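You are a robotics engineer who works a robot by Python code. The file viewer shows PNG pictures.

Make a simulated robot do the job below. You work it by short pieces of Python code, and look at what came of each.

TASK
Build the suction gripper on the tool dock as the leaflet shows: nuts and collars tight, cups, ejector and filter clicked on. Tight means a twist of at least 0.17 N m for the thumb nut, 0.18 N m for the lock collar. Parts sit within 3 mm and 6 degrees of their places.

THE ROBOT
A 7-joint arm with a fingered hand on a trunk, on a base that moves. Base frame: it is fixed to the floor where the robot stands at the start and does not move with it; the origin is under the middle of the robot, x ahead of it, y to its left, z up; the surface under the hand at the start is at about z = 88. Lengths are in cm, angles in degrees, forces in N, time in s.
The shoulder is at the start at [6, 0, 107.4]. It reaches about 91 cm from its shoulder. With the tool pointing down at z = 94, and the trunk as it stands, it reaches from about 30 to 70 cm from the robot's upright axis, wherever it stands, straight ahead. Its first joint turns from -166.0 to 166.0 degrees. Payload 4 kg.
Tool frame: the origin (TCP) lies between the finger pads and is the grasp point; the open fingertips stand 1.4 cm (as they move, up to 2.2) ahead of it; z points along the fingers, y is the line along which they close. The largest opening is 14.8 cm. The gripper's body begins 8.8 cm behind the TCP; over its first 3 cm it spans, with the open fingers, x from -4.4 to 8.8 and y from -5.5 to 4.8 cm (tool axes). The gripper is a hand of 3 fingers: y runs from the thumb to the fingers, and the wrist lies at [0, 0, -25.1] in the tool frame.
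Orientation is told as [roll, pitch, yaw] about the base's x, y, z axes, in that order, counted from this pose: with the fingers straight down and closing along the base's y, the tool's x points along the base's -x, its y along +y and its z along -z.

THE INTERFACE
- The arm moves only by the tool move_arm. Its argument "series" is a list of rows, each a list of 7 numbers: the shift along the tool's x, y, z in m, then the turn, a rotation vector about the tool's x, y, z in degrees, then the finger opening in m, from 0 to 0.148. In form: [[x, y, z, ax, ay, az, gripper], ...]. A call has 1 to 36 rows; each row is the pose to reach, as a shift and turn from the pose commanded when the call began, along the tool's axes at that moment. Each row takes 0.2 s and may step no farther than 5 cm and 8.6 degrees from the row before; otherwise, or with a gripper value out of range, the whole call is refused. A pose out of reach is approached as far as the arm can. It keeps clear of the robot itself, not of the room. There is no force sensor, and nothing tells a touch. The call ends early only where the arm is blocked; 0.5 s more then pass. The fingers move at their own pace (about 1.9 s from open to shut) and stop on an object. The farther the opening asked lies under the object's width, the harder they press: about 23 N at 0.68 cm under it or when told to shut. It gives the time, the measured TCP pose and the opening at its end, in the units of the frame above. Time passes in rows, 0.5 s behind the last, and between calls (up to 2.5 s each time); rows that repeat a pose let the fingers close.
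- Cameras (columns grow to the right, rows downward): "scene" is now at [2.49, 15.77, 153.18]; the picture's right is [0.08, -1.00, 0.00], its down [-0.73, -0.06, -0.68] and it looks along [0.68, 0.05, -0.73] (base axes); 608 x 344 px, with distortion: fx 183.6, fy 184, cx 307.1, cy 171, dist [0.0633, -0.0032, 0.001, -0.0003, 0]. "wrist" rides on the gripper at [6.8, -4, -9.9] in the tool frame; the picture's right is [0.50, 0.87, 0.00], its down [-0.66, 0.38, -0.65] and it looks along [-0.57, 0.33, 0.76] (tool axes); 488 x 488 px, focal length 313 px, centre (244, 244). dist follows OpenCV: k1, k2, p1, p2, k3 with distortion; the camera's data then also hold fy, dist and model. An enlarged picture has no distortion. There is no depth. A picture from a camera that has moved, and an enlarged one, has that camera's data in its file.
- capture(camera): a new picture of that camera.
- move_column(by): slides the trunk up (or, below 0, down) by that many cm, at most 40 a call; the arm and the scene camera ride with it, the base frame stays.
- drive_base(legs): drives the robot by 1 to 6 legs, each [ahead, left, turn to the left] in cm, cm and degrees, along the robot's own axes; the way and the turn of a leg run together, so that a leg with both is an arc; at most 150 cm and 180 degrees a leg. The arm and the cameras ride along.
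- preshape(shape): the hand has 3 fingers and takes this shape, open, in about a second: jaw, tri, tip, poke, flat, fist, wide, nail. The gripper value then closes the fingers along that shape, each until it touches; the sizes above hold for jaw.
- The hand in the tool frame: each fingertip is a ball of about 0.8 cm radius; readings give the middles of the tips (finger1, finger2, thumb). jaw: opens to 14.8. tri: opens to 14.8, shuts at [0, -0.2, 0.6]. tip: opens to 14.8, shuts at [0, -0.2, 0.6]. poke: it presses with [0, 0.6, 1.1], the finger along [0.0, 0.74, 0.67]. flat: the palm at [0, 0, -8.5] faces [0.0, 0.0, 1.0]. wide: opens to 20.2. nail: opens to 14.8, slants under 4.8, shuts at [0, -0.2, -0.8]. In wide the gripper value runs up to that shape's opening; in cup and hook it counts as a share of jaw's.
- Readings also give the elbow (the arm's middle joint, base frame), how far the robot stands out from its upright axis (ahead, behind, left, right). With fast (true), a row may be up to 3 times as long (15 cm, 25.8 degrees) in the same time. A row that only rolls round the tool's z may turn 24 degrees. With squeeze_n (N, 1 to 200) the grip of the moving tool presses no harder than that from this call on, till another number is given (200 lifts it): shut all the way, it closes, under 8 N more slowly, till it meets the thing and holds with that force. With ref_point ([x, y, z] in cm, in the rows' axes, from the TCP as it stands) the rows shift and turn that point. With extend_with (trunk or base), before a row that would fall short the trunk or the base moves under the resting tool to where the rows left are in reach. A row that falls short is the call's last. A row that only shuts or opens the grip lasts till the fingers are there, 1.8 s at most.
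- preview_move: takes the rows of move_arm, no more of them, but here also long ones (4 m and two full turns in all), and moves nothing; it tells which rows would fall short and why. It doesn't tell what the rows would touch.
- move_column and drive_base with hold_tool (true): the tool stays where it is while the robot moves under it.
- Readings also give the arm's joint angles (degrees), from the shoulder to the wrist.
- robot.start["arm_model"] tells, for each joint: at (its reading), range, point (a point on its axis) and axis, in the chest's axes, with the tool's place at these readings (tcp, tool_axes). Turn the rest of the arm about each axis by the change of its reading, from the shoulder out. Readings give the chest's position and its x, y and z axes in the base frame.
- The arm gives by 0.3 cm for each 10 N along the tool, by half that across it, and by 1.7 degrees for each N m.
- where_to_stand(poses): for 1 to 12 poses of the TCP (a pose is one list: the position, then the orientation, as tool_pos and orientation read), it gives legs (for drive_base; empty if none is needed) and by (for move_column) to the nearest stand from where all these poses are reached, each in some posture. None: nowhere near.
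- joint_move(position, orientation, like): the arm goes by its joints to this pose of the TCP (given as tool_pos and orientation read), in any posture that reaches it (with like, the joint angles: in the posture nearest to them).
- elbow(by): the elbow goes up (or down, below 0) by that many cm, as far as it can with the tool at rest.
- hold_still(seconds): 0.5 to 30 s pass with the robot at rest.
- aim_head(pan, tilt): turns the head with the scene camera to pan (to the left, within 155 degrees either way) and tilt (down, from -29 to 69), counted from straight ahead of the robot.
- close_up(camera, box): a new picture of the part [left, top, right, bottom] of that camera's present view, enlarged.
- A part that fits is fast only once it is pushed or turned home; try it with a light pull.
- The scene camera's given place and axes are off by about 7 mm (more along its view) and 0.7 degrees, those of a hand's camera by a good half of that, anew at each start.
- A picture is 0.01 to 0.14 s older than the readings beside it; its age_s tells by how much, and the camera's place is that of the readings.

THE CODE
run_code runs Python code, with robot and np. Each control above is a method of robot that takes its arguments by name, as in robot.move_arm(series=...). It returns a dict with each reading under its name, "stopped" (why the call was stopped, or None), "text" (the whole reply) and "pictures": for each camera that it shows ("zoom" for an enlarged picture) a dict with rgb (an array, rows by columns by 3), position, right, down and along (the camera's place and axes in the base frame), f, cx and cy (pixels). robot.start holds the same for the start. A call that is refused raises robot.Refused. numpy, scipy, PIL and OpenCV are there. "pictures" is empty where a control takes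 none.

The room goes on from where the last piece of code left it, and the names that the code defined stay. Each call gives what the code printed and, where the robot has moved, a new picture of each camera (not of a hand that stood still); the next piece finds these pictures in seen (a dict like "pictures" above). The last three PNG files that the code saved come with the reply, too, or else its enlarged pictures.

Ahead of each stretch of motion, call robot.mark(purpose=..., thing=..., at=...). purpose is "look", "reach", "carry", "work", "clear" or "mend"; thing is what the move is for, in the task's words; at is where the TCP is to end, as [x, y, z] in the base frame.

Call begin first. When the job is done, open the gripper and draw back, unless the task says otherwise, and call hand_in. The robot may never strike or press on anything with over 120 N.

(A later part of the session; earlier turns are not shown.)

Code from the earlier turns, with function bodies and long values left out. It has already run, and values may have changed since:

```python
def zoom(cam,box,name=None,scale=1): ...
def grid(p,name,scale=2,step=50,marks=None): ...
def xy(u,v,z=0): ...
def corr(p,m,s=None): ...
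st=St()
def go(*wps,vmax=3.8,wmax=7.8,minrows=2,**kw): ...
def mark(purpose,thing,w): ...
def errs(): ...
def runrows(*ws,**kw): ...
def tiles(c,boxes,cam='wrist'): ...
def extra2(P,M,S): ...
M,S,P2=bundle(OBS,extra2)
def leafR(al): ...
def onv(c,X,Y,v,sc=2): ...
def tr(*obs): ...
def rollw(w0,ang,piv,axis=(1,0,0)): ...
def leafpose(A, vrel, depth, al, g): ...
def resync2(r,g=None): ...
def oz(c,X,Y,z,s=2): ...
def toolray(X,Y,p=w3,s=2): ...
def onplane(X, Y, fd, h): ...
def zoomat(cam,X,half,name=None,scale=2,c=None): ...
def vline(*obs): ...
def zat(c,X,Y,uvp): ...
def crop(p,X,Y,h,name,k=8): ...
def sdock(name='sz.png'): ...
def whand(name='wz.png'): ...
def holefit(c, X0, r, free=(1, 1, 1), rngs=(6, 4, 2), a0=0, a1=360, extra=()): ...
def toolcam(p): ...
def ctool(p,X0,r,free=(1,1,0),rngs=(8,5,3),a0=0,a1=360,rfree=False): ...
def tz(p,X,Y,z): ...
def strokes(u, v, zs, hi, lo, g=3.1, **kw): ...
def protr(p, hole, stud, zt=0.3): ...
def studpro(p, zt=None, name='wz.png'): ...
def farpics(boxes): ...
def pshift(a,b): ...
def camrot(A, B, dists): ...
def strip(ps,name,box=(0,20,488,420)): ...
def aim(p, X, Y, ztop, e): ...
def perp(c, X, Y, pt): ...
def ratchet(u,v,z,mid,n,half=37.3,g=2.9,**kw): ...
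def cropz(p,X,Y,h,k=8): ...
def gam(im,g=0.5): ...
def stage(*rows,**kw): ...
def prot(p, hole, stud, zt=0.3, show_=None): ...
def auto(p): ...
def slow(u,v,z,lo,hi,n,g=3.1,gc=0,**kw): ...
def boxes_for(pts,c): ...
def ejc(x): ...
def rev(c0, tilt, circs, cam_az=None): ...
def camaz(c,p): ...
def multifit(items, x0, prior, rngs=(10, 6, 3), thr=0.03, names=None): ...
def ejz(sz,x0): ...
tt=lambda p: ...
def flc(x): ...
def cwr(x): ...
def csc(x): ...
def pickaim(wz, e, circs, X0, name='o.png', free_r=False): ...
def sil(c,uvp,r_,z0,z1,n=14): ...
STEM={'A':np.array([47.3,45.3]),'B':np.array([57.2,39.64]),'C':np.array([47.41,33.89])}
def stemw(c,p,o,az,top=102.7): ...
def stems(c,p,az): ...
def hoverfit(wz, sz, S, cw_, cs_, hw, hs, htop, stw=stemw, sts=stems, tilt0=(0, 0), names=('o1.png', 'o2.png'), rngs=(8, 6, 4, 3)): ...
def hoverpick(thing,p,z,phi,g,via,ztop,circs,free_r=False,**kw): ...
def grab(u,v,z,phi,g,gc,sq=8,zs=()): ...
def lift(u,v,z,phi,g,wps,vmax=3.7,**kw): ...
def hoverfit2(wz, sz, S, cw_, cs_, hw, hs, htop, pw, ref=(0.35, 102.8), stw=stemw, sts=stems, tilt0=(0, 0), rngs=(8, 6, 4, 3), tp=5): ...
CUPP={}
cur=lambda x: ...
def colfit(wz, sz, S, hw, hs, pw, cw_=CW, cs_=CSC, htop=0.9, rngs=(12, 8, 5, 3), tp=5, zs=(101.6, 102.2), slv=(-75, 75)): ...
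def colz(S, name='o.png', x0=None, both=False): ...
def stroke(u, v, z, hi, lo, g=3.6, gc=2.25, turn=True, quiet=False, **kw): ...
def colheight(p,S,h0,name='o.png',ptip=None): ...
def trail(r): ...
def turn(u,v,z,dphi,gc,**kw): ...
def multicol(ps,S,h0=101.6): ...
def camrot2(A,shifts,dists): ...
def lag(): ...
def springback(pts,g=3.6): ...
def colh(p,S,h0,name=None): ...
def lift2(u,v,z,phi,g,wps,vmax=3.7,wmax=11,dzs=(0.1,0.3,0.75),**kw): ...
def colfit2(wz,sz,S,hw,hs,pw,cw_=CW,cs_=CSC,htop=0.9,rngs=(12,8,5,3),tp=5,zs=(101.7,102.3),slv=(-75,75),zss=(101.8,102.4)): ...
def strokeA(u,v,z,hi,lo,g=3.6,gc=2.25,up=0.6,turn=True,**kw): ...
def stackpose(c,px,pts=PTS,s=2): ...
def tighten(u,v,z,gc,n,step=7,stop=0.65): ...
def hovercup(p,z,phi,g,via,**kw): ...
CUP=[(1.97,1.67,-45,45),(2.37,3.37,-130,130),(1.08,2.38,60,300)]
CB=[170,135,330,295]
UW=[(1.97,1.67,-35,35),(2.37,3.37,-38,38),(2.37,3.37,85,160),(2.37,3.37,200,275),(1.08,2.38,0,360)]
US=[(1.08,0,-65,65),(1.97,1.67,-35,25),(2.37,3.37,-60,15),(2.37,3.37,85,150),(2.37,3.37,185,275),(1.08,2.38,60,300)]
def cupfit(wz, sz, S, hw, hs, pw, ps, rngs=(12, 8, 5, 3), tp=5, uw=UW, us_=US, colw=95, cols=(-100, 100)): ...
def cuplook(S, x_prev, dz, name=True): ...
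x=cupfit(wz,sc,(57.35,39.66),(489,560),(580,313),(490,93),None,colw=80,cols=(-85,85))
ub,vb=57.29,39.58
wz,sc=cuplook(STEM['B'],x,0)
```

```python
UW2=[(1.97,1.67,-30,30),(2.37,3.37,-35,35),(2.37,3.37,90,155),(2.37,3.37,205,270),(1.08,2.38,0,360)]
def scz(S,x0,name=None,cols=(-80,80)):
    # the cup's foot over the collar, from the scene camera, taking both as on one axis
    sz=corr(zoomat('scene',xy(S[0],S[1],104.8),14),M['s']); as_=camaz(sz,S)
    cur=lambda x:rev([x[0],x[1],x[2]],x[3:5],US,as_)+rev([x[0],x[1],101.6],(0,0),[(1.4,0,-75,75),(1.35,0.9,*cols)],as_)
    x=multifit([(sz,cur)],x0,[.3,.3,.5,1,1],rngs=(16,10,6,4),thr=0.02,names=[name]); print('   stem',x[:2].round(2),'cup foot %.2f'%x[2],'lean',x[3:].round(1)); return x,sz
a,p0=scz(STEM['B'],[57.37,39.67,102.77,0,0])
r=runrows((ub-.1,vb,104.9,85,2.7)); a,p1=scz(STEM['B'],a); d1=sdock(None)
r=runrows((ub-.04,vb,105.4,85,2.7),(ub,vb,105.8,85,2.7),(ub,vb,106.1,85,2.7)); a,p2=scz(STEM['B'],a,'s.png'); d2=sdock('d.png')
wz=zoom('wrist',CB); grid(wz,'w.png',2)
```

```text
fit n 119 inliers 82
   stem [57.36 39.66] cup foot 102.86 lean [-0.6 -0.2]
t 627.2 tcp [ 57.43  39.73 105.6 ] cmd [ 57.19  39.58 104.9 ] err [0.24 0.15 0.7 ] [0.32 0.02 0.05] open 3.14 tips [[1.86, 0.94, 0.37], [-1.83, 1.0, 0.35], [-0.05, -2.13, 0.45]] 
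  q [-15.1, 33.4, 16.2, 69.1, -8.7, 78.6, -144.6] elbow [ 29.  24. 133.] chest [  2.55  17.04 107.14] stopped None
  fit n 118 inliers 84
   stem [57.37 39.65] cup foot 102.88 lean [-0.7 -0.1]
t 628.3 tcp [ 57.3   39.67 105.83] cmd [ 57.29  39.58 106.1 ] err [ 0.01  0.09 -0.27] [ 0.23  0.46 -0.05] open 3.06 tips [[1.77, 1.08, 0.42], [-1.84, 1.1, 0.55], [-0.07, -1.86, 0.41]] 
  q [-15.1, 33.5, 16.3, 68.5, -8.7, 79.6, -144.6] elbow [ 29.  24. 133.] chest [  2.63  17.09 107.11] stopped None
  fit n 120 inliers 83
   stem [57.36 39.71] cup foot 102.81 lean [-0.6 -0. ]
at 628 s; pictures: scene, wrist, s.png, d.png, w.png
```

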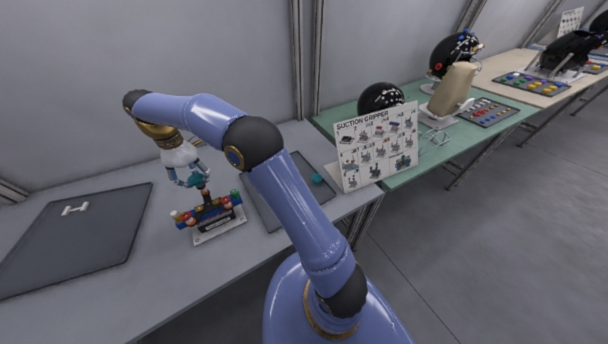

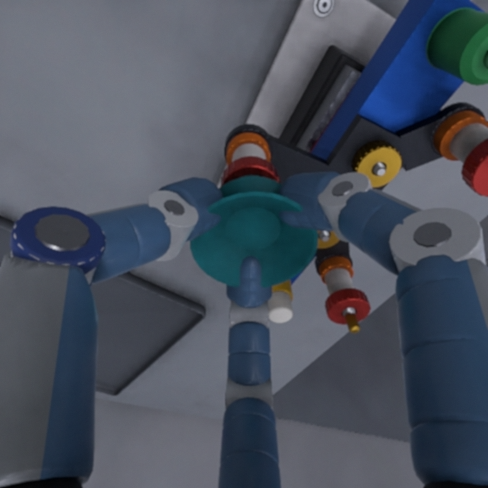

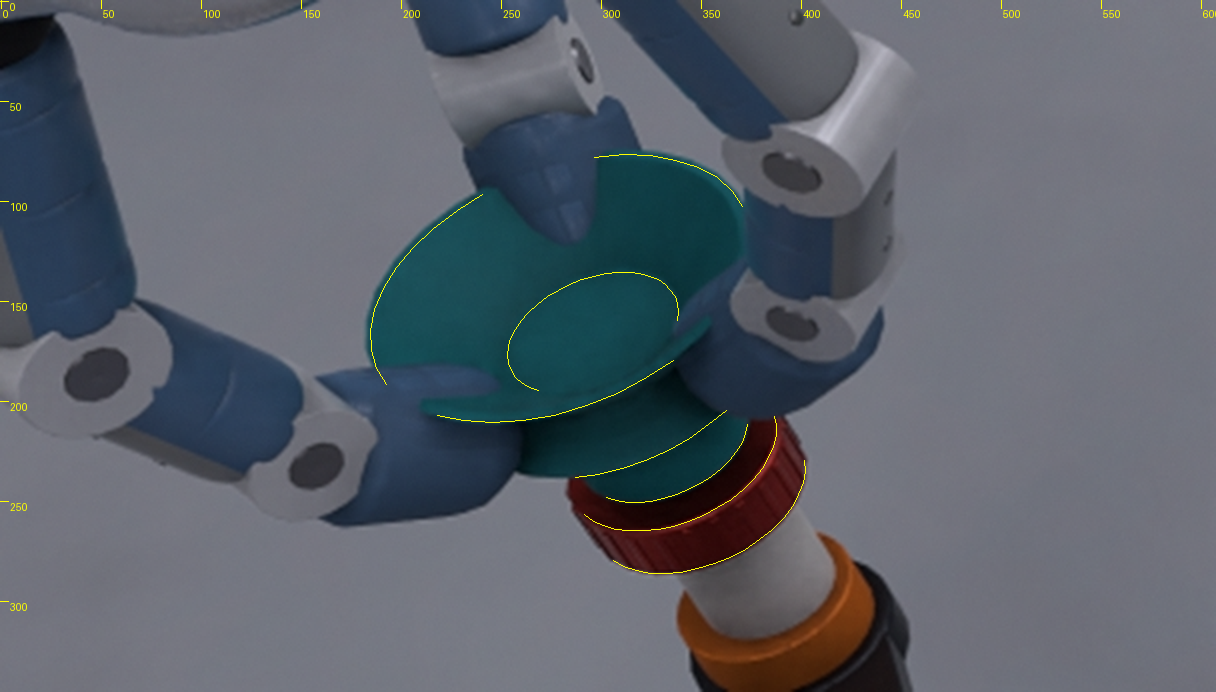

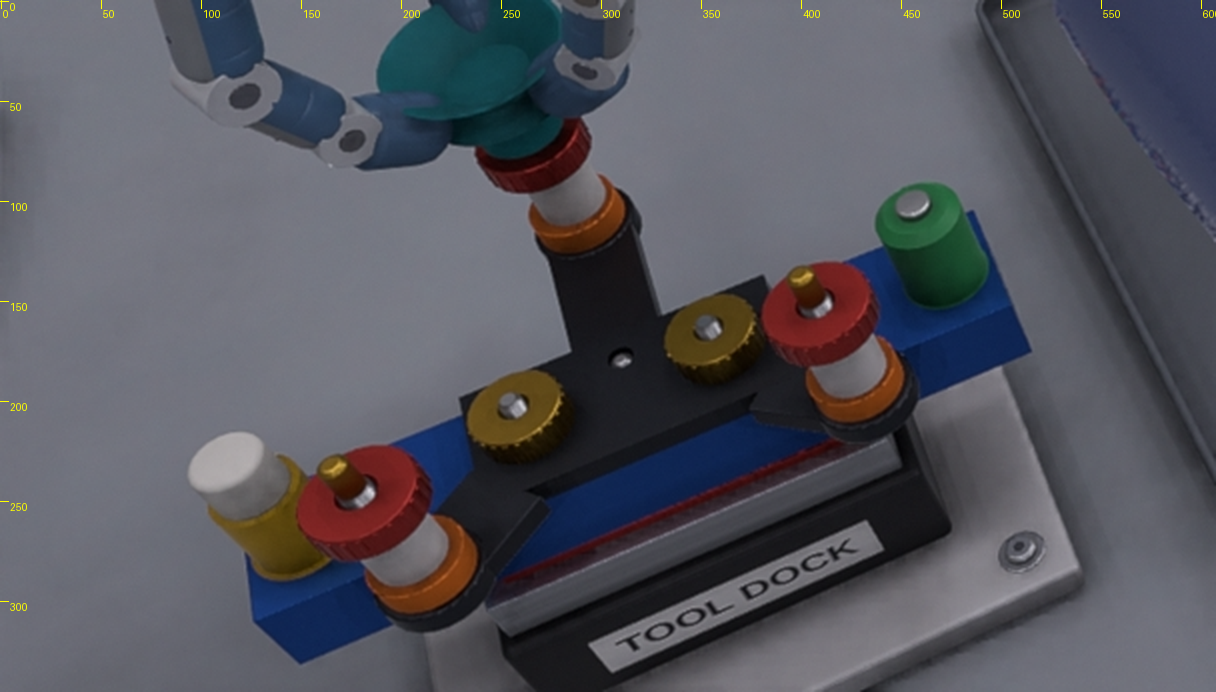

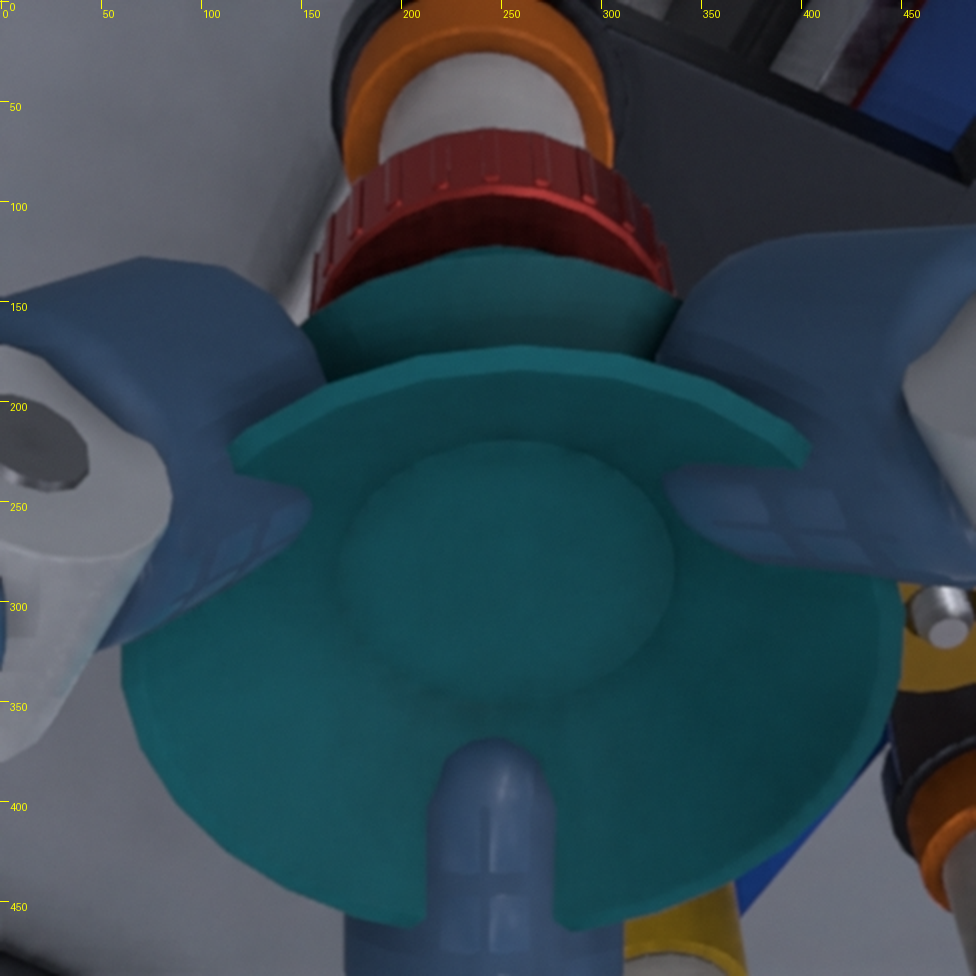

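```python
mark('clear','suction cup',(ub,vb,108.4))
r=runrows((ub,vb,105.75,85,2.7),(ub,vb,105.75,85,5.8),quiet=True); print(r['opening'],r['fingertips'])
P=CUPP['1']+np.array([0.1,0])
wz,e=hovercup(P,94.4,65,5.8,[(ub,vb,106.3,85,5.8),(ub,vb,108,85,5.8),(56,35.5,109,83,5.8),(51.5,23,106,74,5.8),(47.6,13.2,99.5,66,5.8)])
sdock('s.png')
print(pickaim(wz,e,CUP,P))
```

```text
5.84 [[3.24, 1.79, 0.6], [-3.18, 1.78, 0.57], [-0.01, -3.71, 0.55]]
t 632.4 tcp [47.11 12.14 94.25] cmd [47.06 11.95 94.4 ] err [ 0.06  0.19 -0.15] [0.09 0.3  0.15] open 5.83 tips [[3.24, 1.79, 0.6], [-3.18, 1.78, 0.57], [-0.01, -3.71, 0.55]] 
  q [12.7, 15.8, 6.2, 117.2, -2.3, 47.4, -160.4] elbow [ 21.  15. 139.] chest [  2.63  17.07 107.13] stopped None
   tool [ 0.06  0.19 -0.15  0.04  0.31  0.15]
   cam [ 0.08  0.21 -0.1   0.11  0.23  0.17]
   fk [-0.06  0.18 -0.26  0.02  0.3   0.17]
  fit n 73 inliers 68
  part [47.381 11.949  0.992  0.999]
  in tool [ 0.09 -0.31  2.16] move [ 0.28 -0.23]
(np.float64(47.34178921157672), np.float64(11.714942727515636))
at 632 s; pictures: scene, wrist, wf.png, s.png, o.png
```

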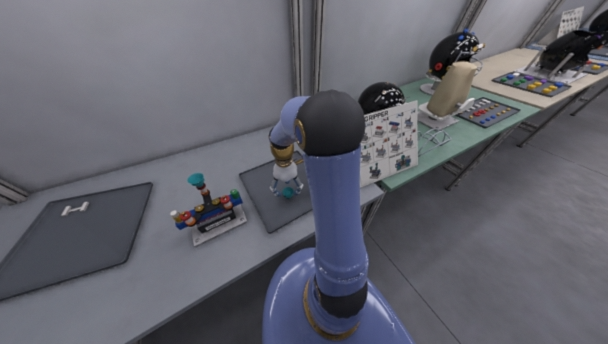

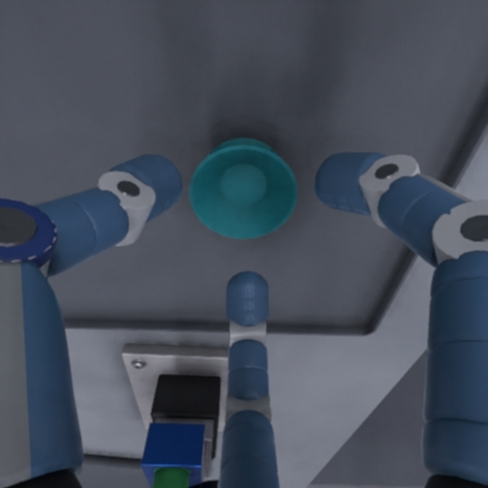

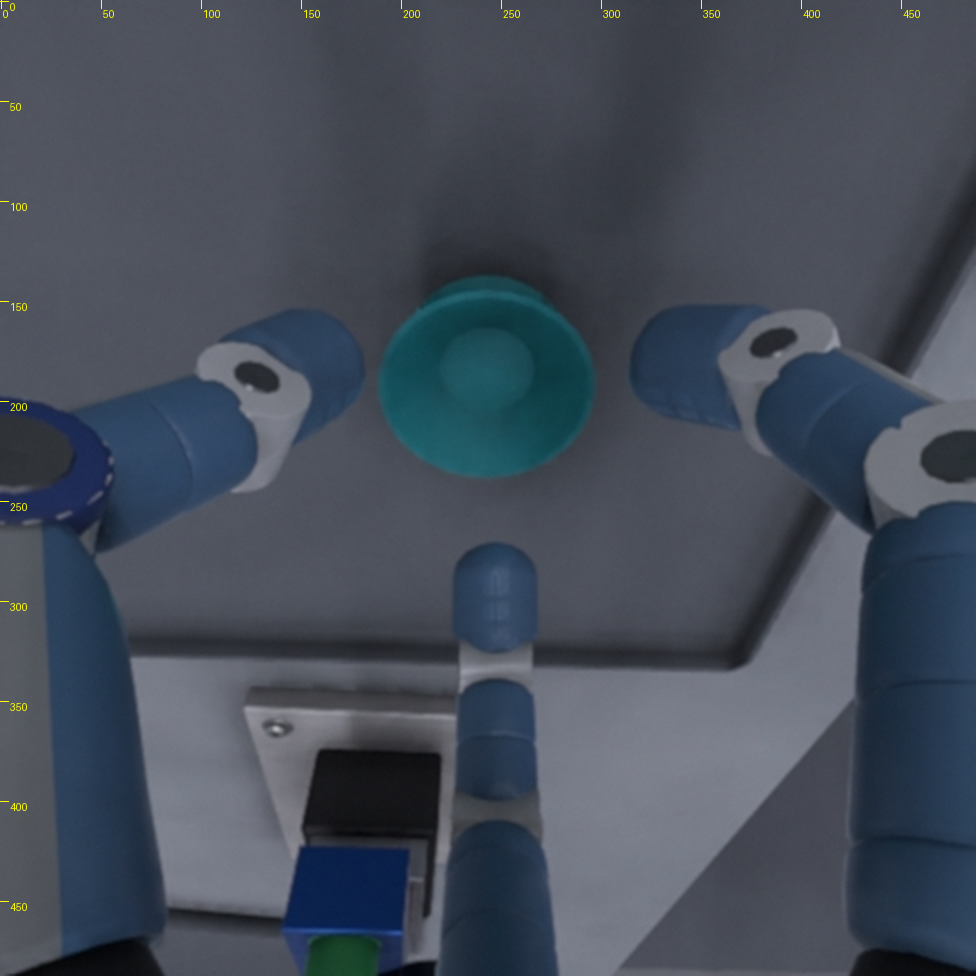

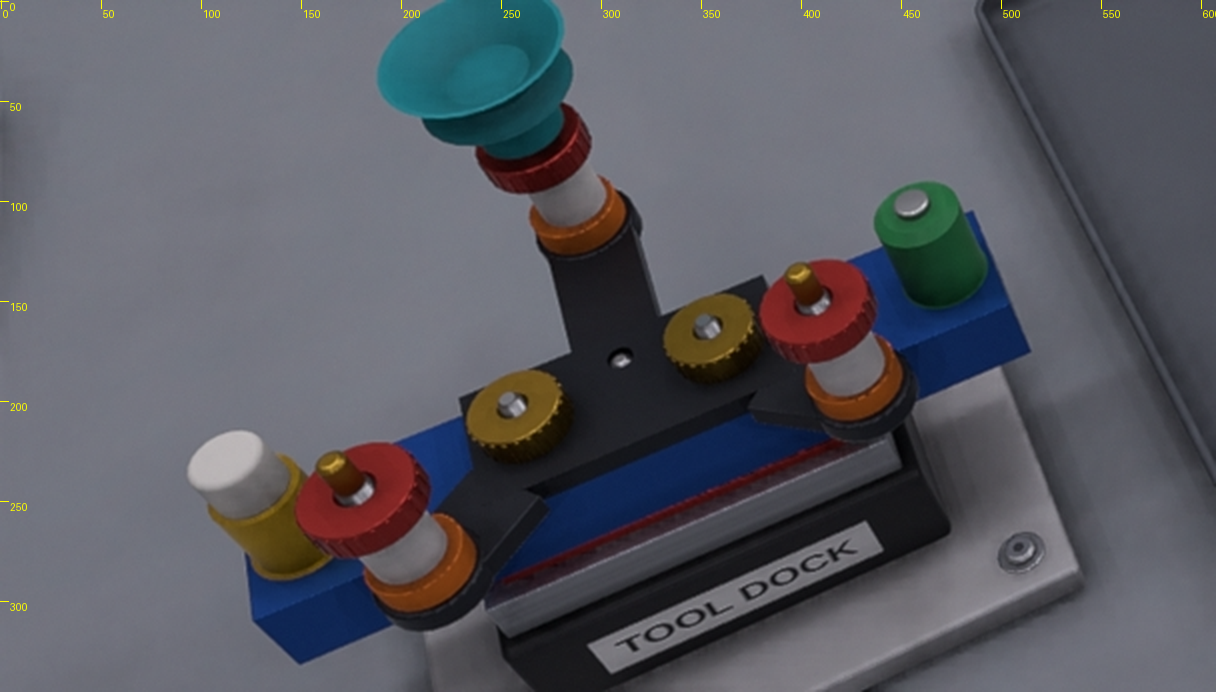

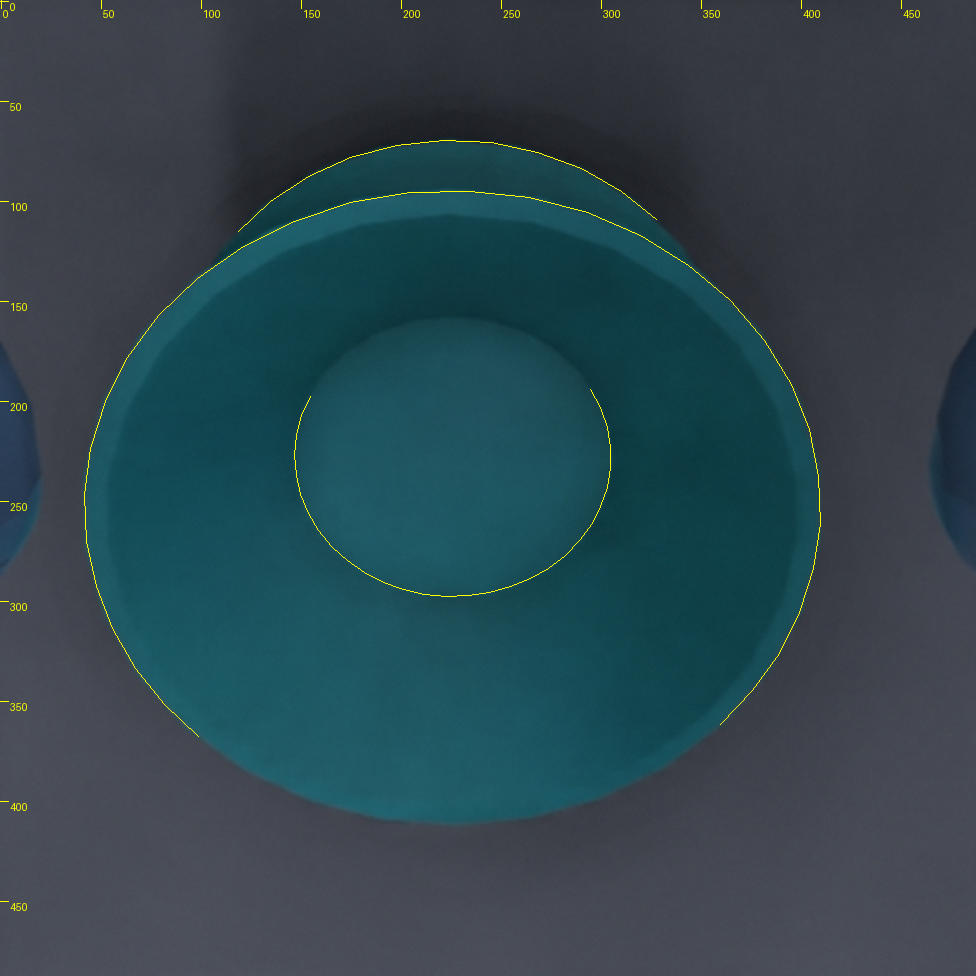

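```python
us,vs=47.33,11.8
mark('reach','suction cup',(us,vs,91.4))
r=go((us,vs,93.2,65,5.8),(us,vs,92.1,65,5.8),(us,vs,91.42,65,5.0),vmax=1.3)
wz=zoom('wrist',CB); e=errs(); print(pickaim(wz,e,CUP,(47.35,12.0)))
```

```text
t 633.7 tcp [47.23 11.98 91.34] cmd [47.33 11.8  91.42] err [-0.1   0.18 -0.08] [0.03 0.22 0.15] open 4.75 tips [[2.34, 1.44, 0.36], [-2.38, 1.39, 0.41], [0.01, -2.87, 0.45]] 
  q [12.8, 19.3, 6.0, 118.3, -3.0, 42.8, -160.1] elbow [ 23.  14. 138.] chest [  2.62  17.07 107.13] stopped None
   tool [-0.1   0.18 -0.08 -0.01  0.22  0.15]
   cam [-0.06  0.15  0.01  0.11  0.2   0.16]
   fk [-0.11  0.04 -0.14 -0.04  0.27  0.12]
  fit n 73 inliers 69
  part [47.252 11.979  0.99   0.987]
  in tool [-0.02  0.03 -0.72] move [0.03 0.01]
(np.float64(47.36288492614709), np.float64(11.810272909877455))
at 634 s; pictures: scene, wrist, o.png
```

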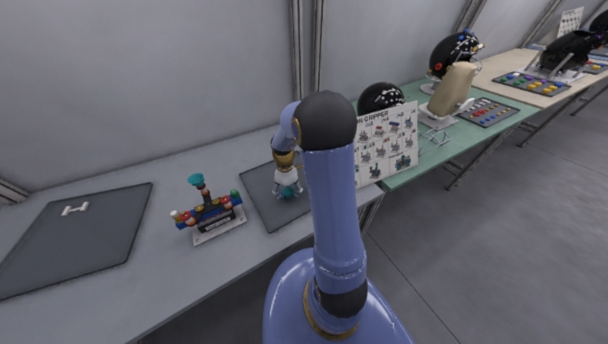

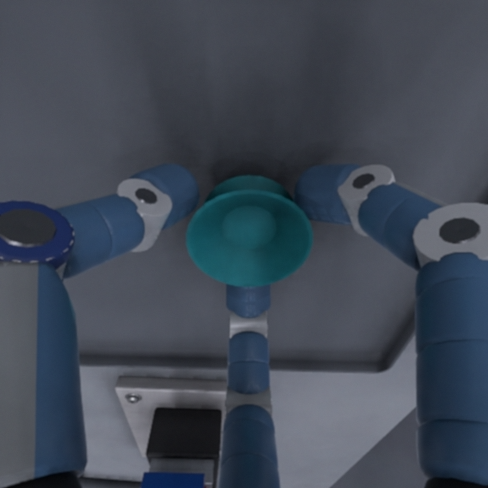

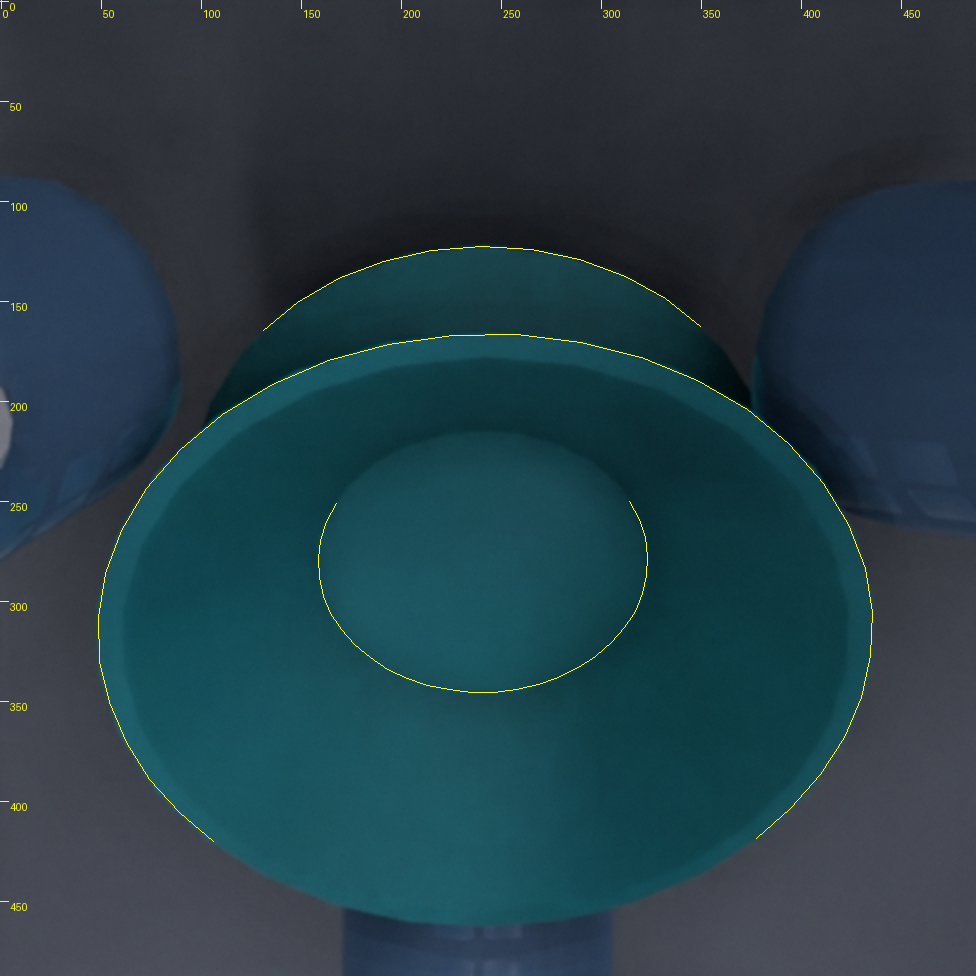

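```python
r=runrows((us,vs,91.42,65,3.25),squeeze_n=8)
wz=zoom('wrist',CB); grid(wz,'g.png',2)
ua,va=47.36,45.16
mark('carry','suction cup',(ua,va,107.3))
r=lift2(us,vs,91.42,65,3.25,[(47.3,13.8,100,67,3.25),(47.3,23,107,74,3.25),(47.3,34,109,81,3.25),(47.33,42.5,108.4,84.5,3.25),(ua,va,107.35,85,3.25)])
e=errs(); wz=zoom('wrist',CB); grid(wz,'w.png',2); sz=zoomat('scene',xy(*STEM['A'],104.8),14,name='s.png'); sc=corr(sz,M['s'])
```

```text
t 635.0 tcp [47.25 11.97 91.33] cmd [47.33 11.8  91.42] err [-0.08  0.17 -0.09] [-0.02  0.14  0.15] open 3.51 tips [[1.95, 1.13, 0.51], [-1.95, 1.0, 0.49], [-0.07, -2.42, 0.49]] 
  q [12.8, 19.3, 6.0, 118.3, -3.0, 42.7, -160.1] elbow [ 23.  14. 138.] chest [  2.62  17.07 107.13] stopped None
16 rows
t 638.7 tcp [ 47.53  45.33 107.37] cmd [ 47.36  45.16 107.35] err [0.17 0.17 0.02] [-0.12 -0.07  0.05] open 3.54 tips [[1.86, 1.07, 0.5], [-1.95, 1.0, 0.49], [-0.02, -2.35, 0.38]] 
  q [-19.5, 22.7, 22.8, 83.6, -8.9, 75.5, -132.2] elbow [ 23.  23. 137.] chest [  2.62  17.08 107.12] stopped None
   tool [ 0.17  0.17  0.02 -0.11 -0.09  0.05]
   cam [-0.02  0.17  0.1   0.03 -0.06  0.09]
   fk [-0.04  0.1  -0.15 -0.04  0.01  0.08]
at 639 s; pictures: scene, wrist, g.png, w.png, s.png
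```

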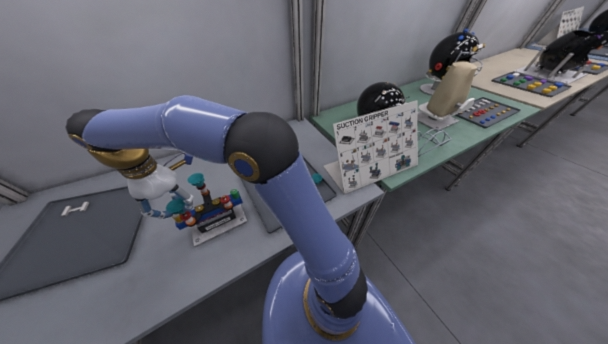

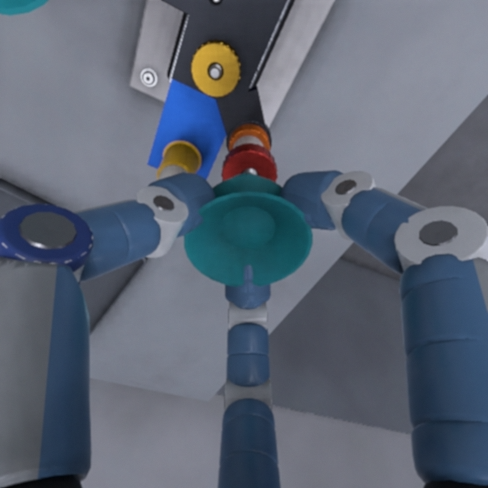

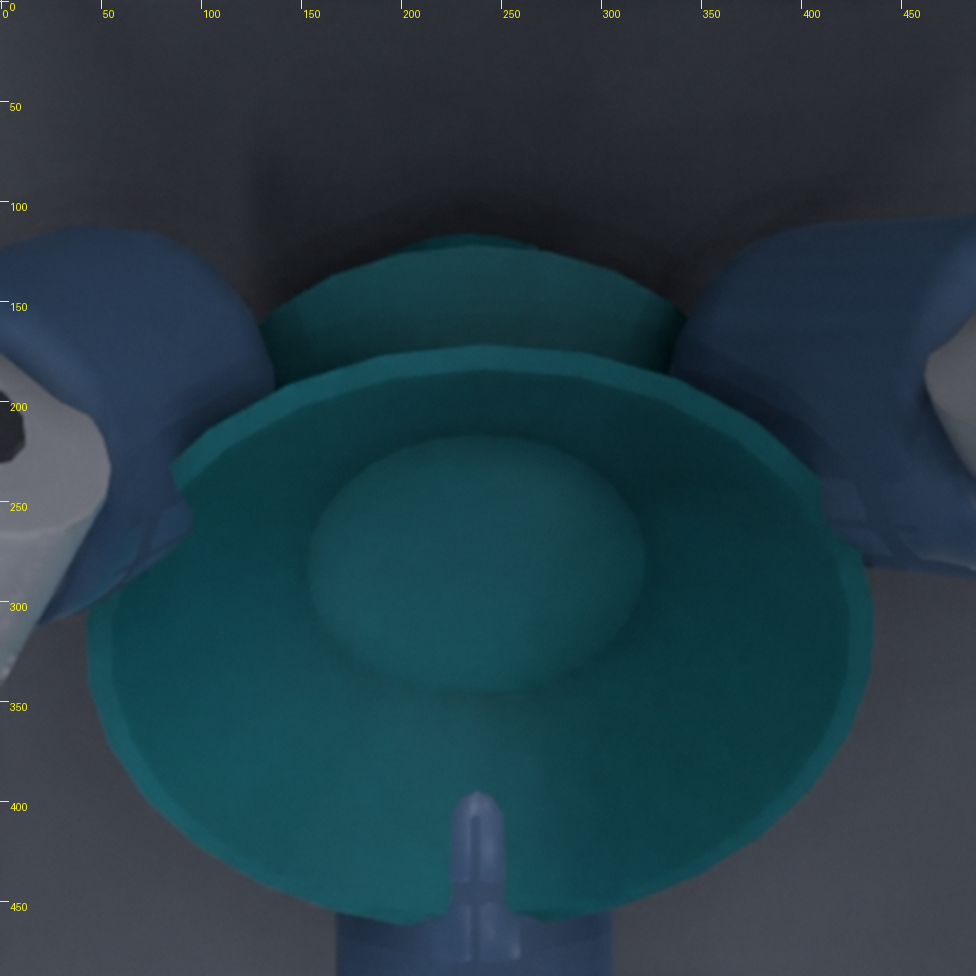

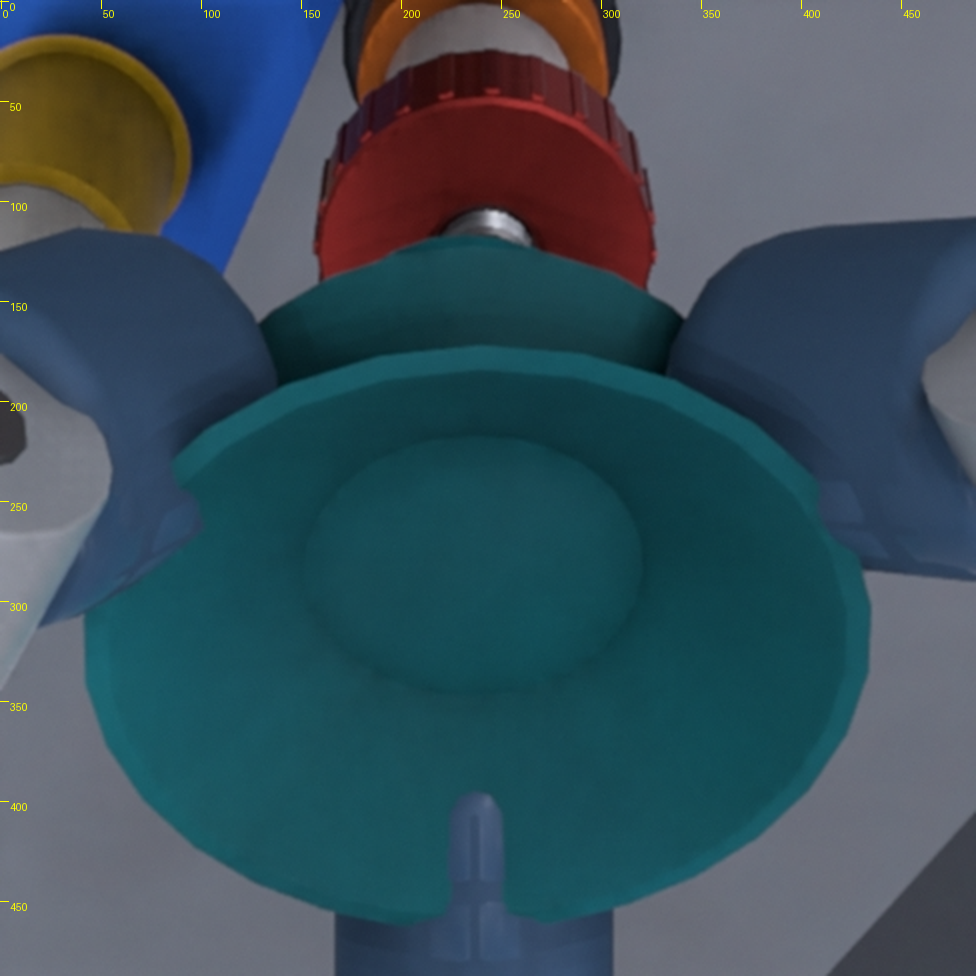

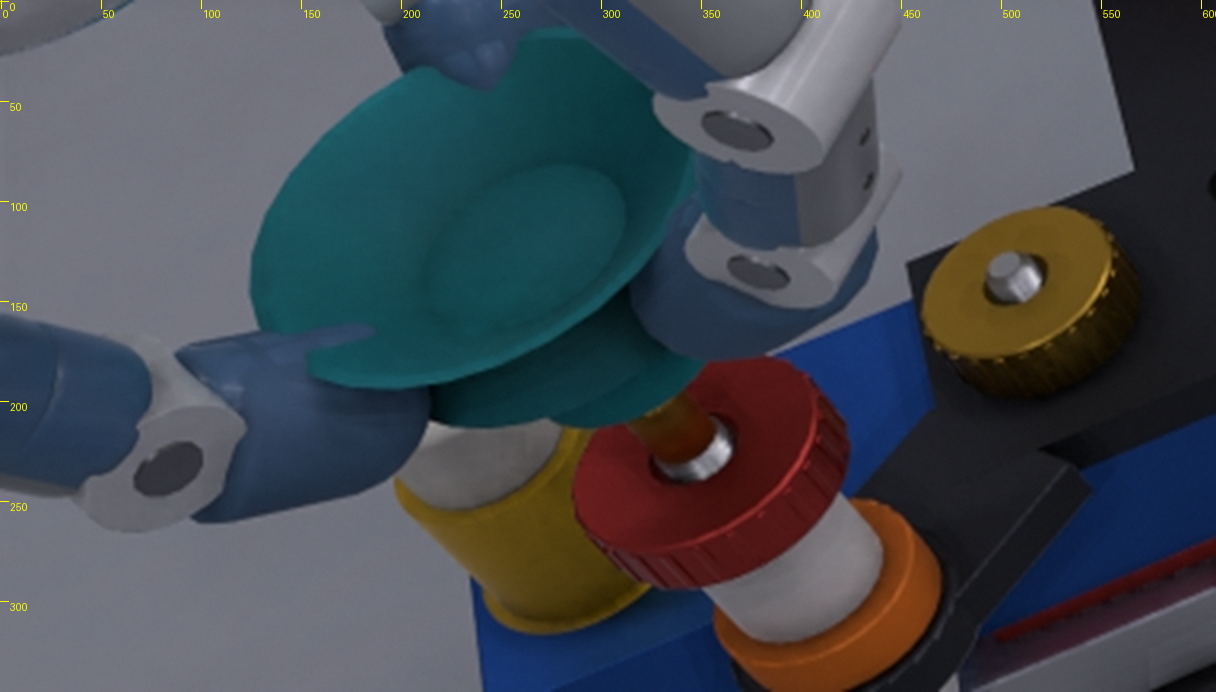

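```python
USA=[(1.08,0,-55,45),(1.97,1.67,-50,10),(2.37,3.37,-60,15),(2.37,3.37,115,140),(2.37,3.37,185,270),(1.08,2.38,60,300)]
x=cupfit(wz,sc,(47.33,45.3),(474,564),(527,247),(488,50),None,us_=USA,uw=[(1.97,1.67,-35,-15),(1.97,1.67,15,35)]+UW[1:])
```

```text
start [47.33 45.3 ] [-0.15  0.16  0.23] [ 47.53  45.25 106.87] [0.02 0.02]
  fit n 257 inliers 186
  foot [ 47.64  45.25 104.52] lean [-2.4  0.7] stem [47.39 45.37] wrist off [-0.16  0.08  0.32] | offset at foot [ 0.251 -0.116]
at 639 s; pictures: fit.png
```

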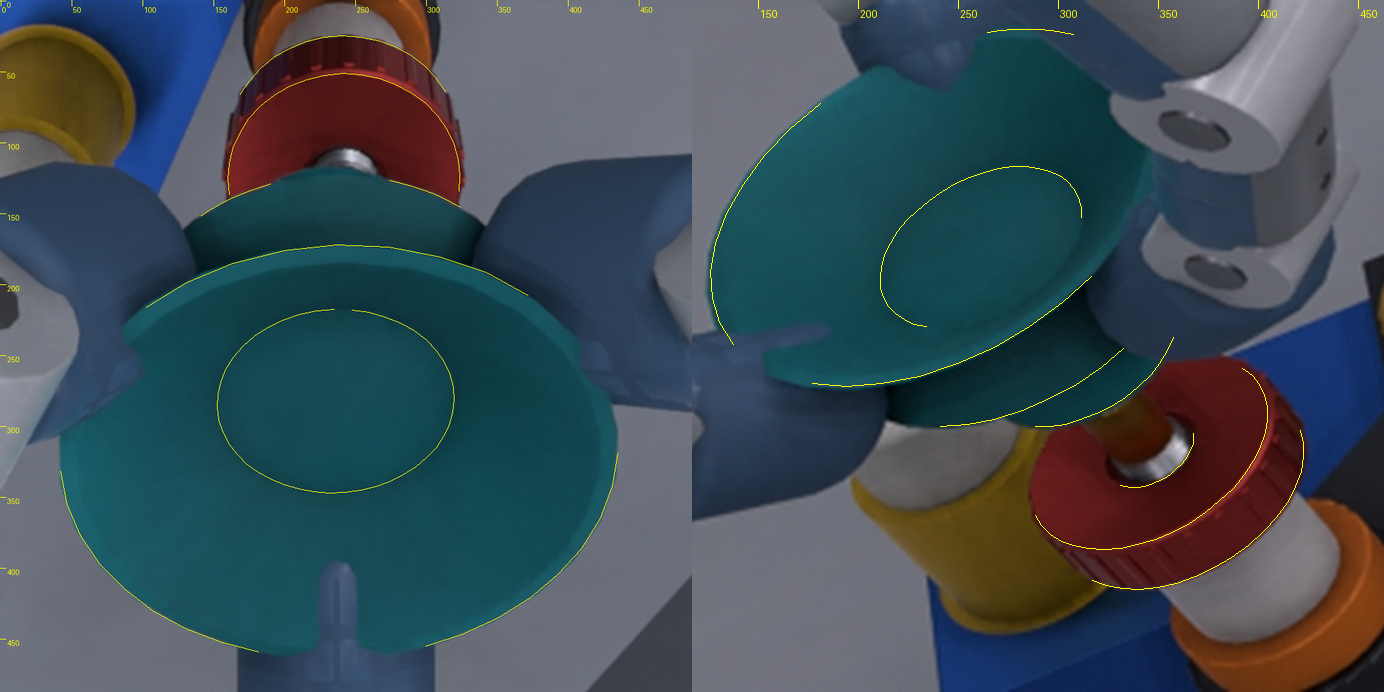

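```python
ua,va=47.36-0.17,45.16+0.09
r=runrows((ua,va,107.2,85,3.25),(ua,va,107.1,85,3.25))
wz,sc=cuplook(STEM['A'],x,0)
```

```text
t 639.3 tcp [ 47.21  45.4  107.13] cmd [ 47.19  45.25 107.1 ] err [0.02 0.15 0.03] [-0.03 -0.1   0.05] open 3.54 tips [[1.86, 1.07, 0.5], [-1.95, 1.0, 0.49], [-0.02, -2.35, 0.38]] 
  q [-19.6, 22.5, 22.8, 84.2, -8.9, 74.9, -132.0] elbow [ 23.  23. 137.] chest [  2.62  17.08 107.12] stopped None
at 639 s; pictures: scene, wrist, w.png, s.png
```

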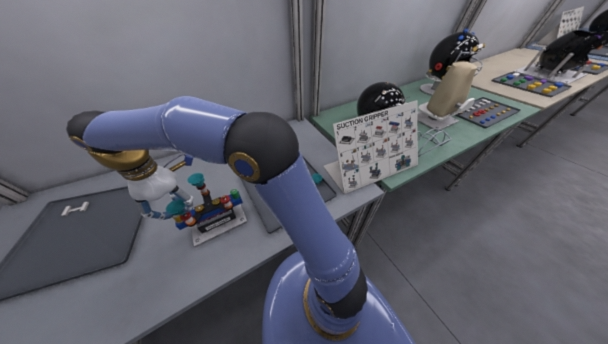

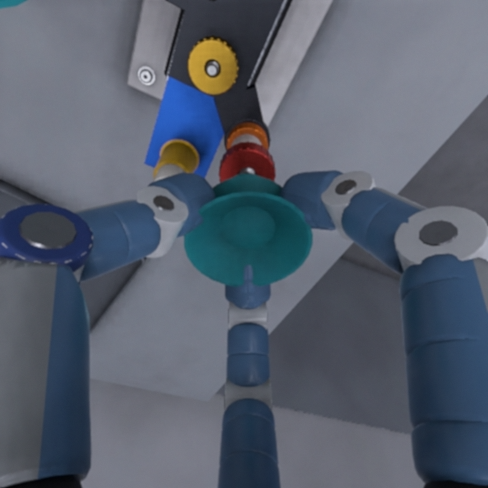

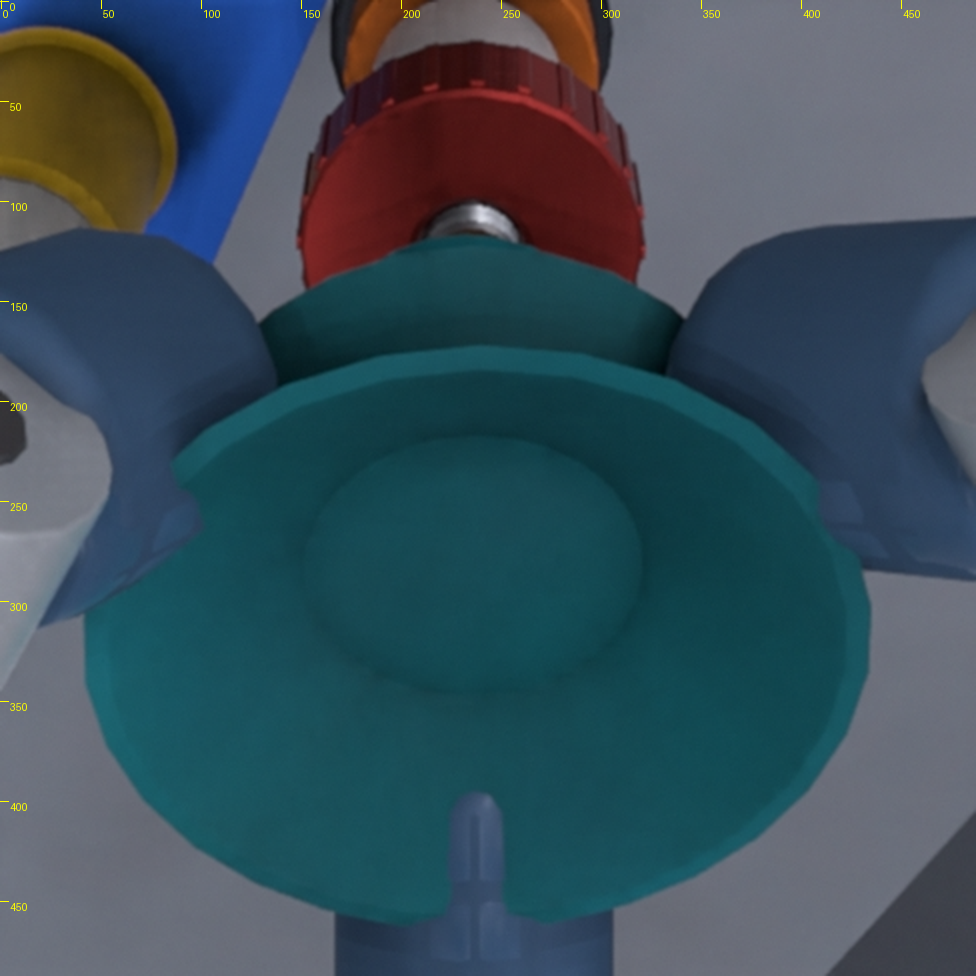

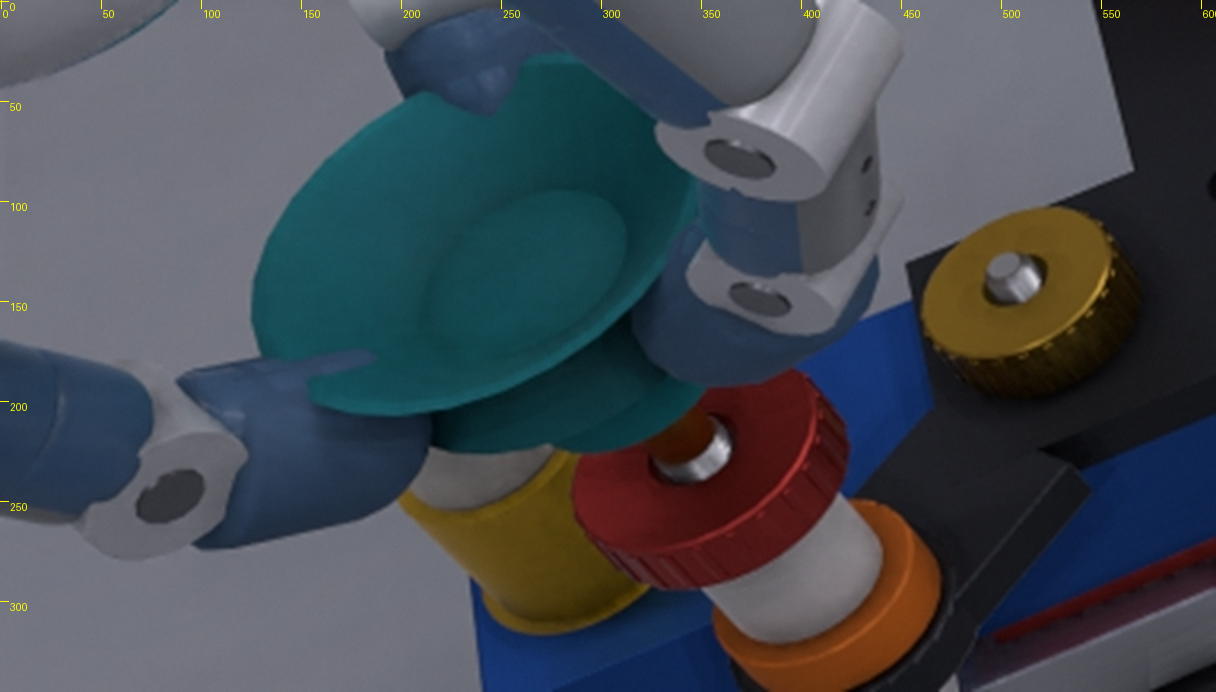

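```python
UWA=[(1.08,0,-18,18),(1.97,1.67,-35,-18),(1.97,1.67,18,35)]+UW[1:]
x=cupfit(wz,sc,(47.39,45.37),(474,564),(528,273),(477,41),None,us_=USA,uw=UWA)
off=x[:2]-x[5:7]
if np.linalg.norm(off)<0.13:
    ua,va=st.w[0]-0.5*off[0]+0.03,st.w[1]-0.5*off[1]-0.02
    r=runrows((ua,va,106.85,85,3.25),(ua,va,106.55,85,3.25),(ua,va,106.2,85,3.25))
    wz,sc=cuplook(STEM['A'],x,0)
```

```text
start [47.39 45.37] [-0.15 -0.01  0.17] [ 47.4   45.38 106.61] [0.01 0.01]
  fit n 263 inliers 187
  foot [ 47.47  45.36 104.28] lean [-2.4  0.9] stem [47.39 45.39] wrist off [-0.13 -0.02  0.2 ] | offset at foot [ 0.083 -0.029]
t 640.4 tcp [ 47.13  45.3  106.02] cmd [ 47.18  45.24 106.2 ] err [-0.05  0.05 -0.18] [-0.12 -0.07  0.05] open 3.54 tips [[1.86, 1.07, 0.5], [-1.95, 1.0, 0.49], [-0.02, -2.35, 0.38]] 
  q [-19.5, 22.8, 22.8, 85.6, -9.1, 73.3, -131.8] elbow [ 23.  24. 137.] chest [  2.62  17.08 107.12] stopped None
at 640 s; pictures: scene, wrist, fit.png, w.png, s.png
```

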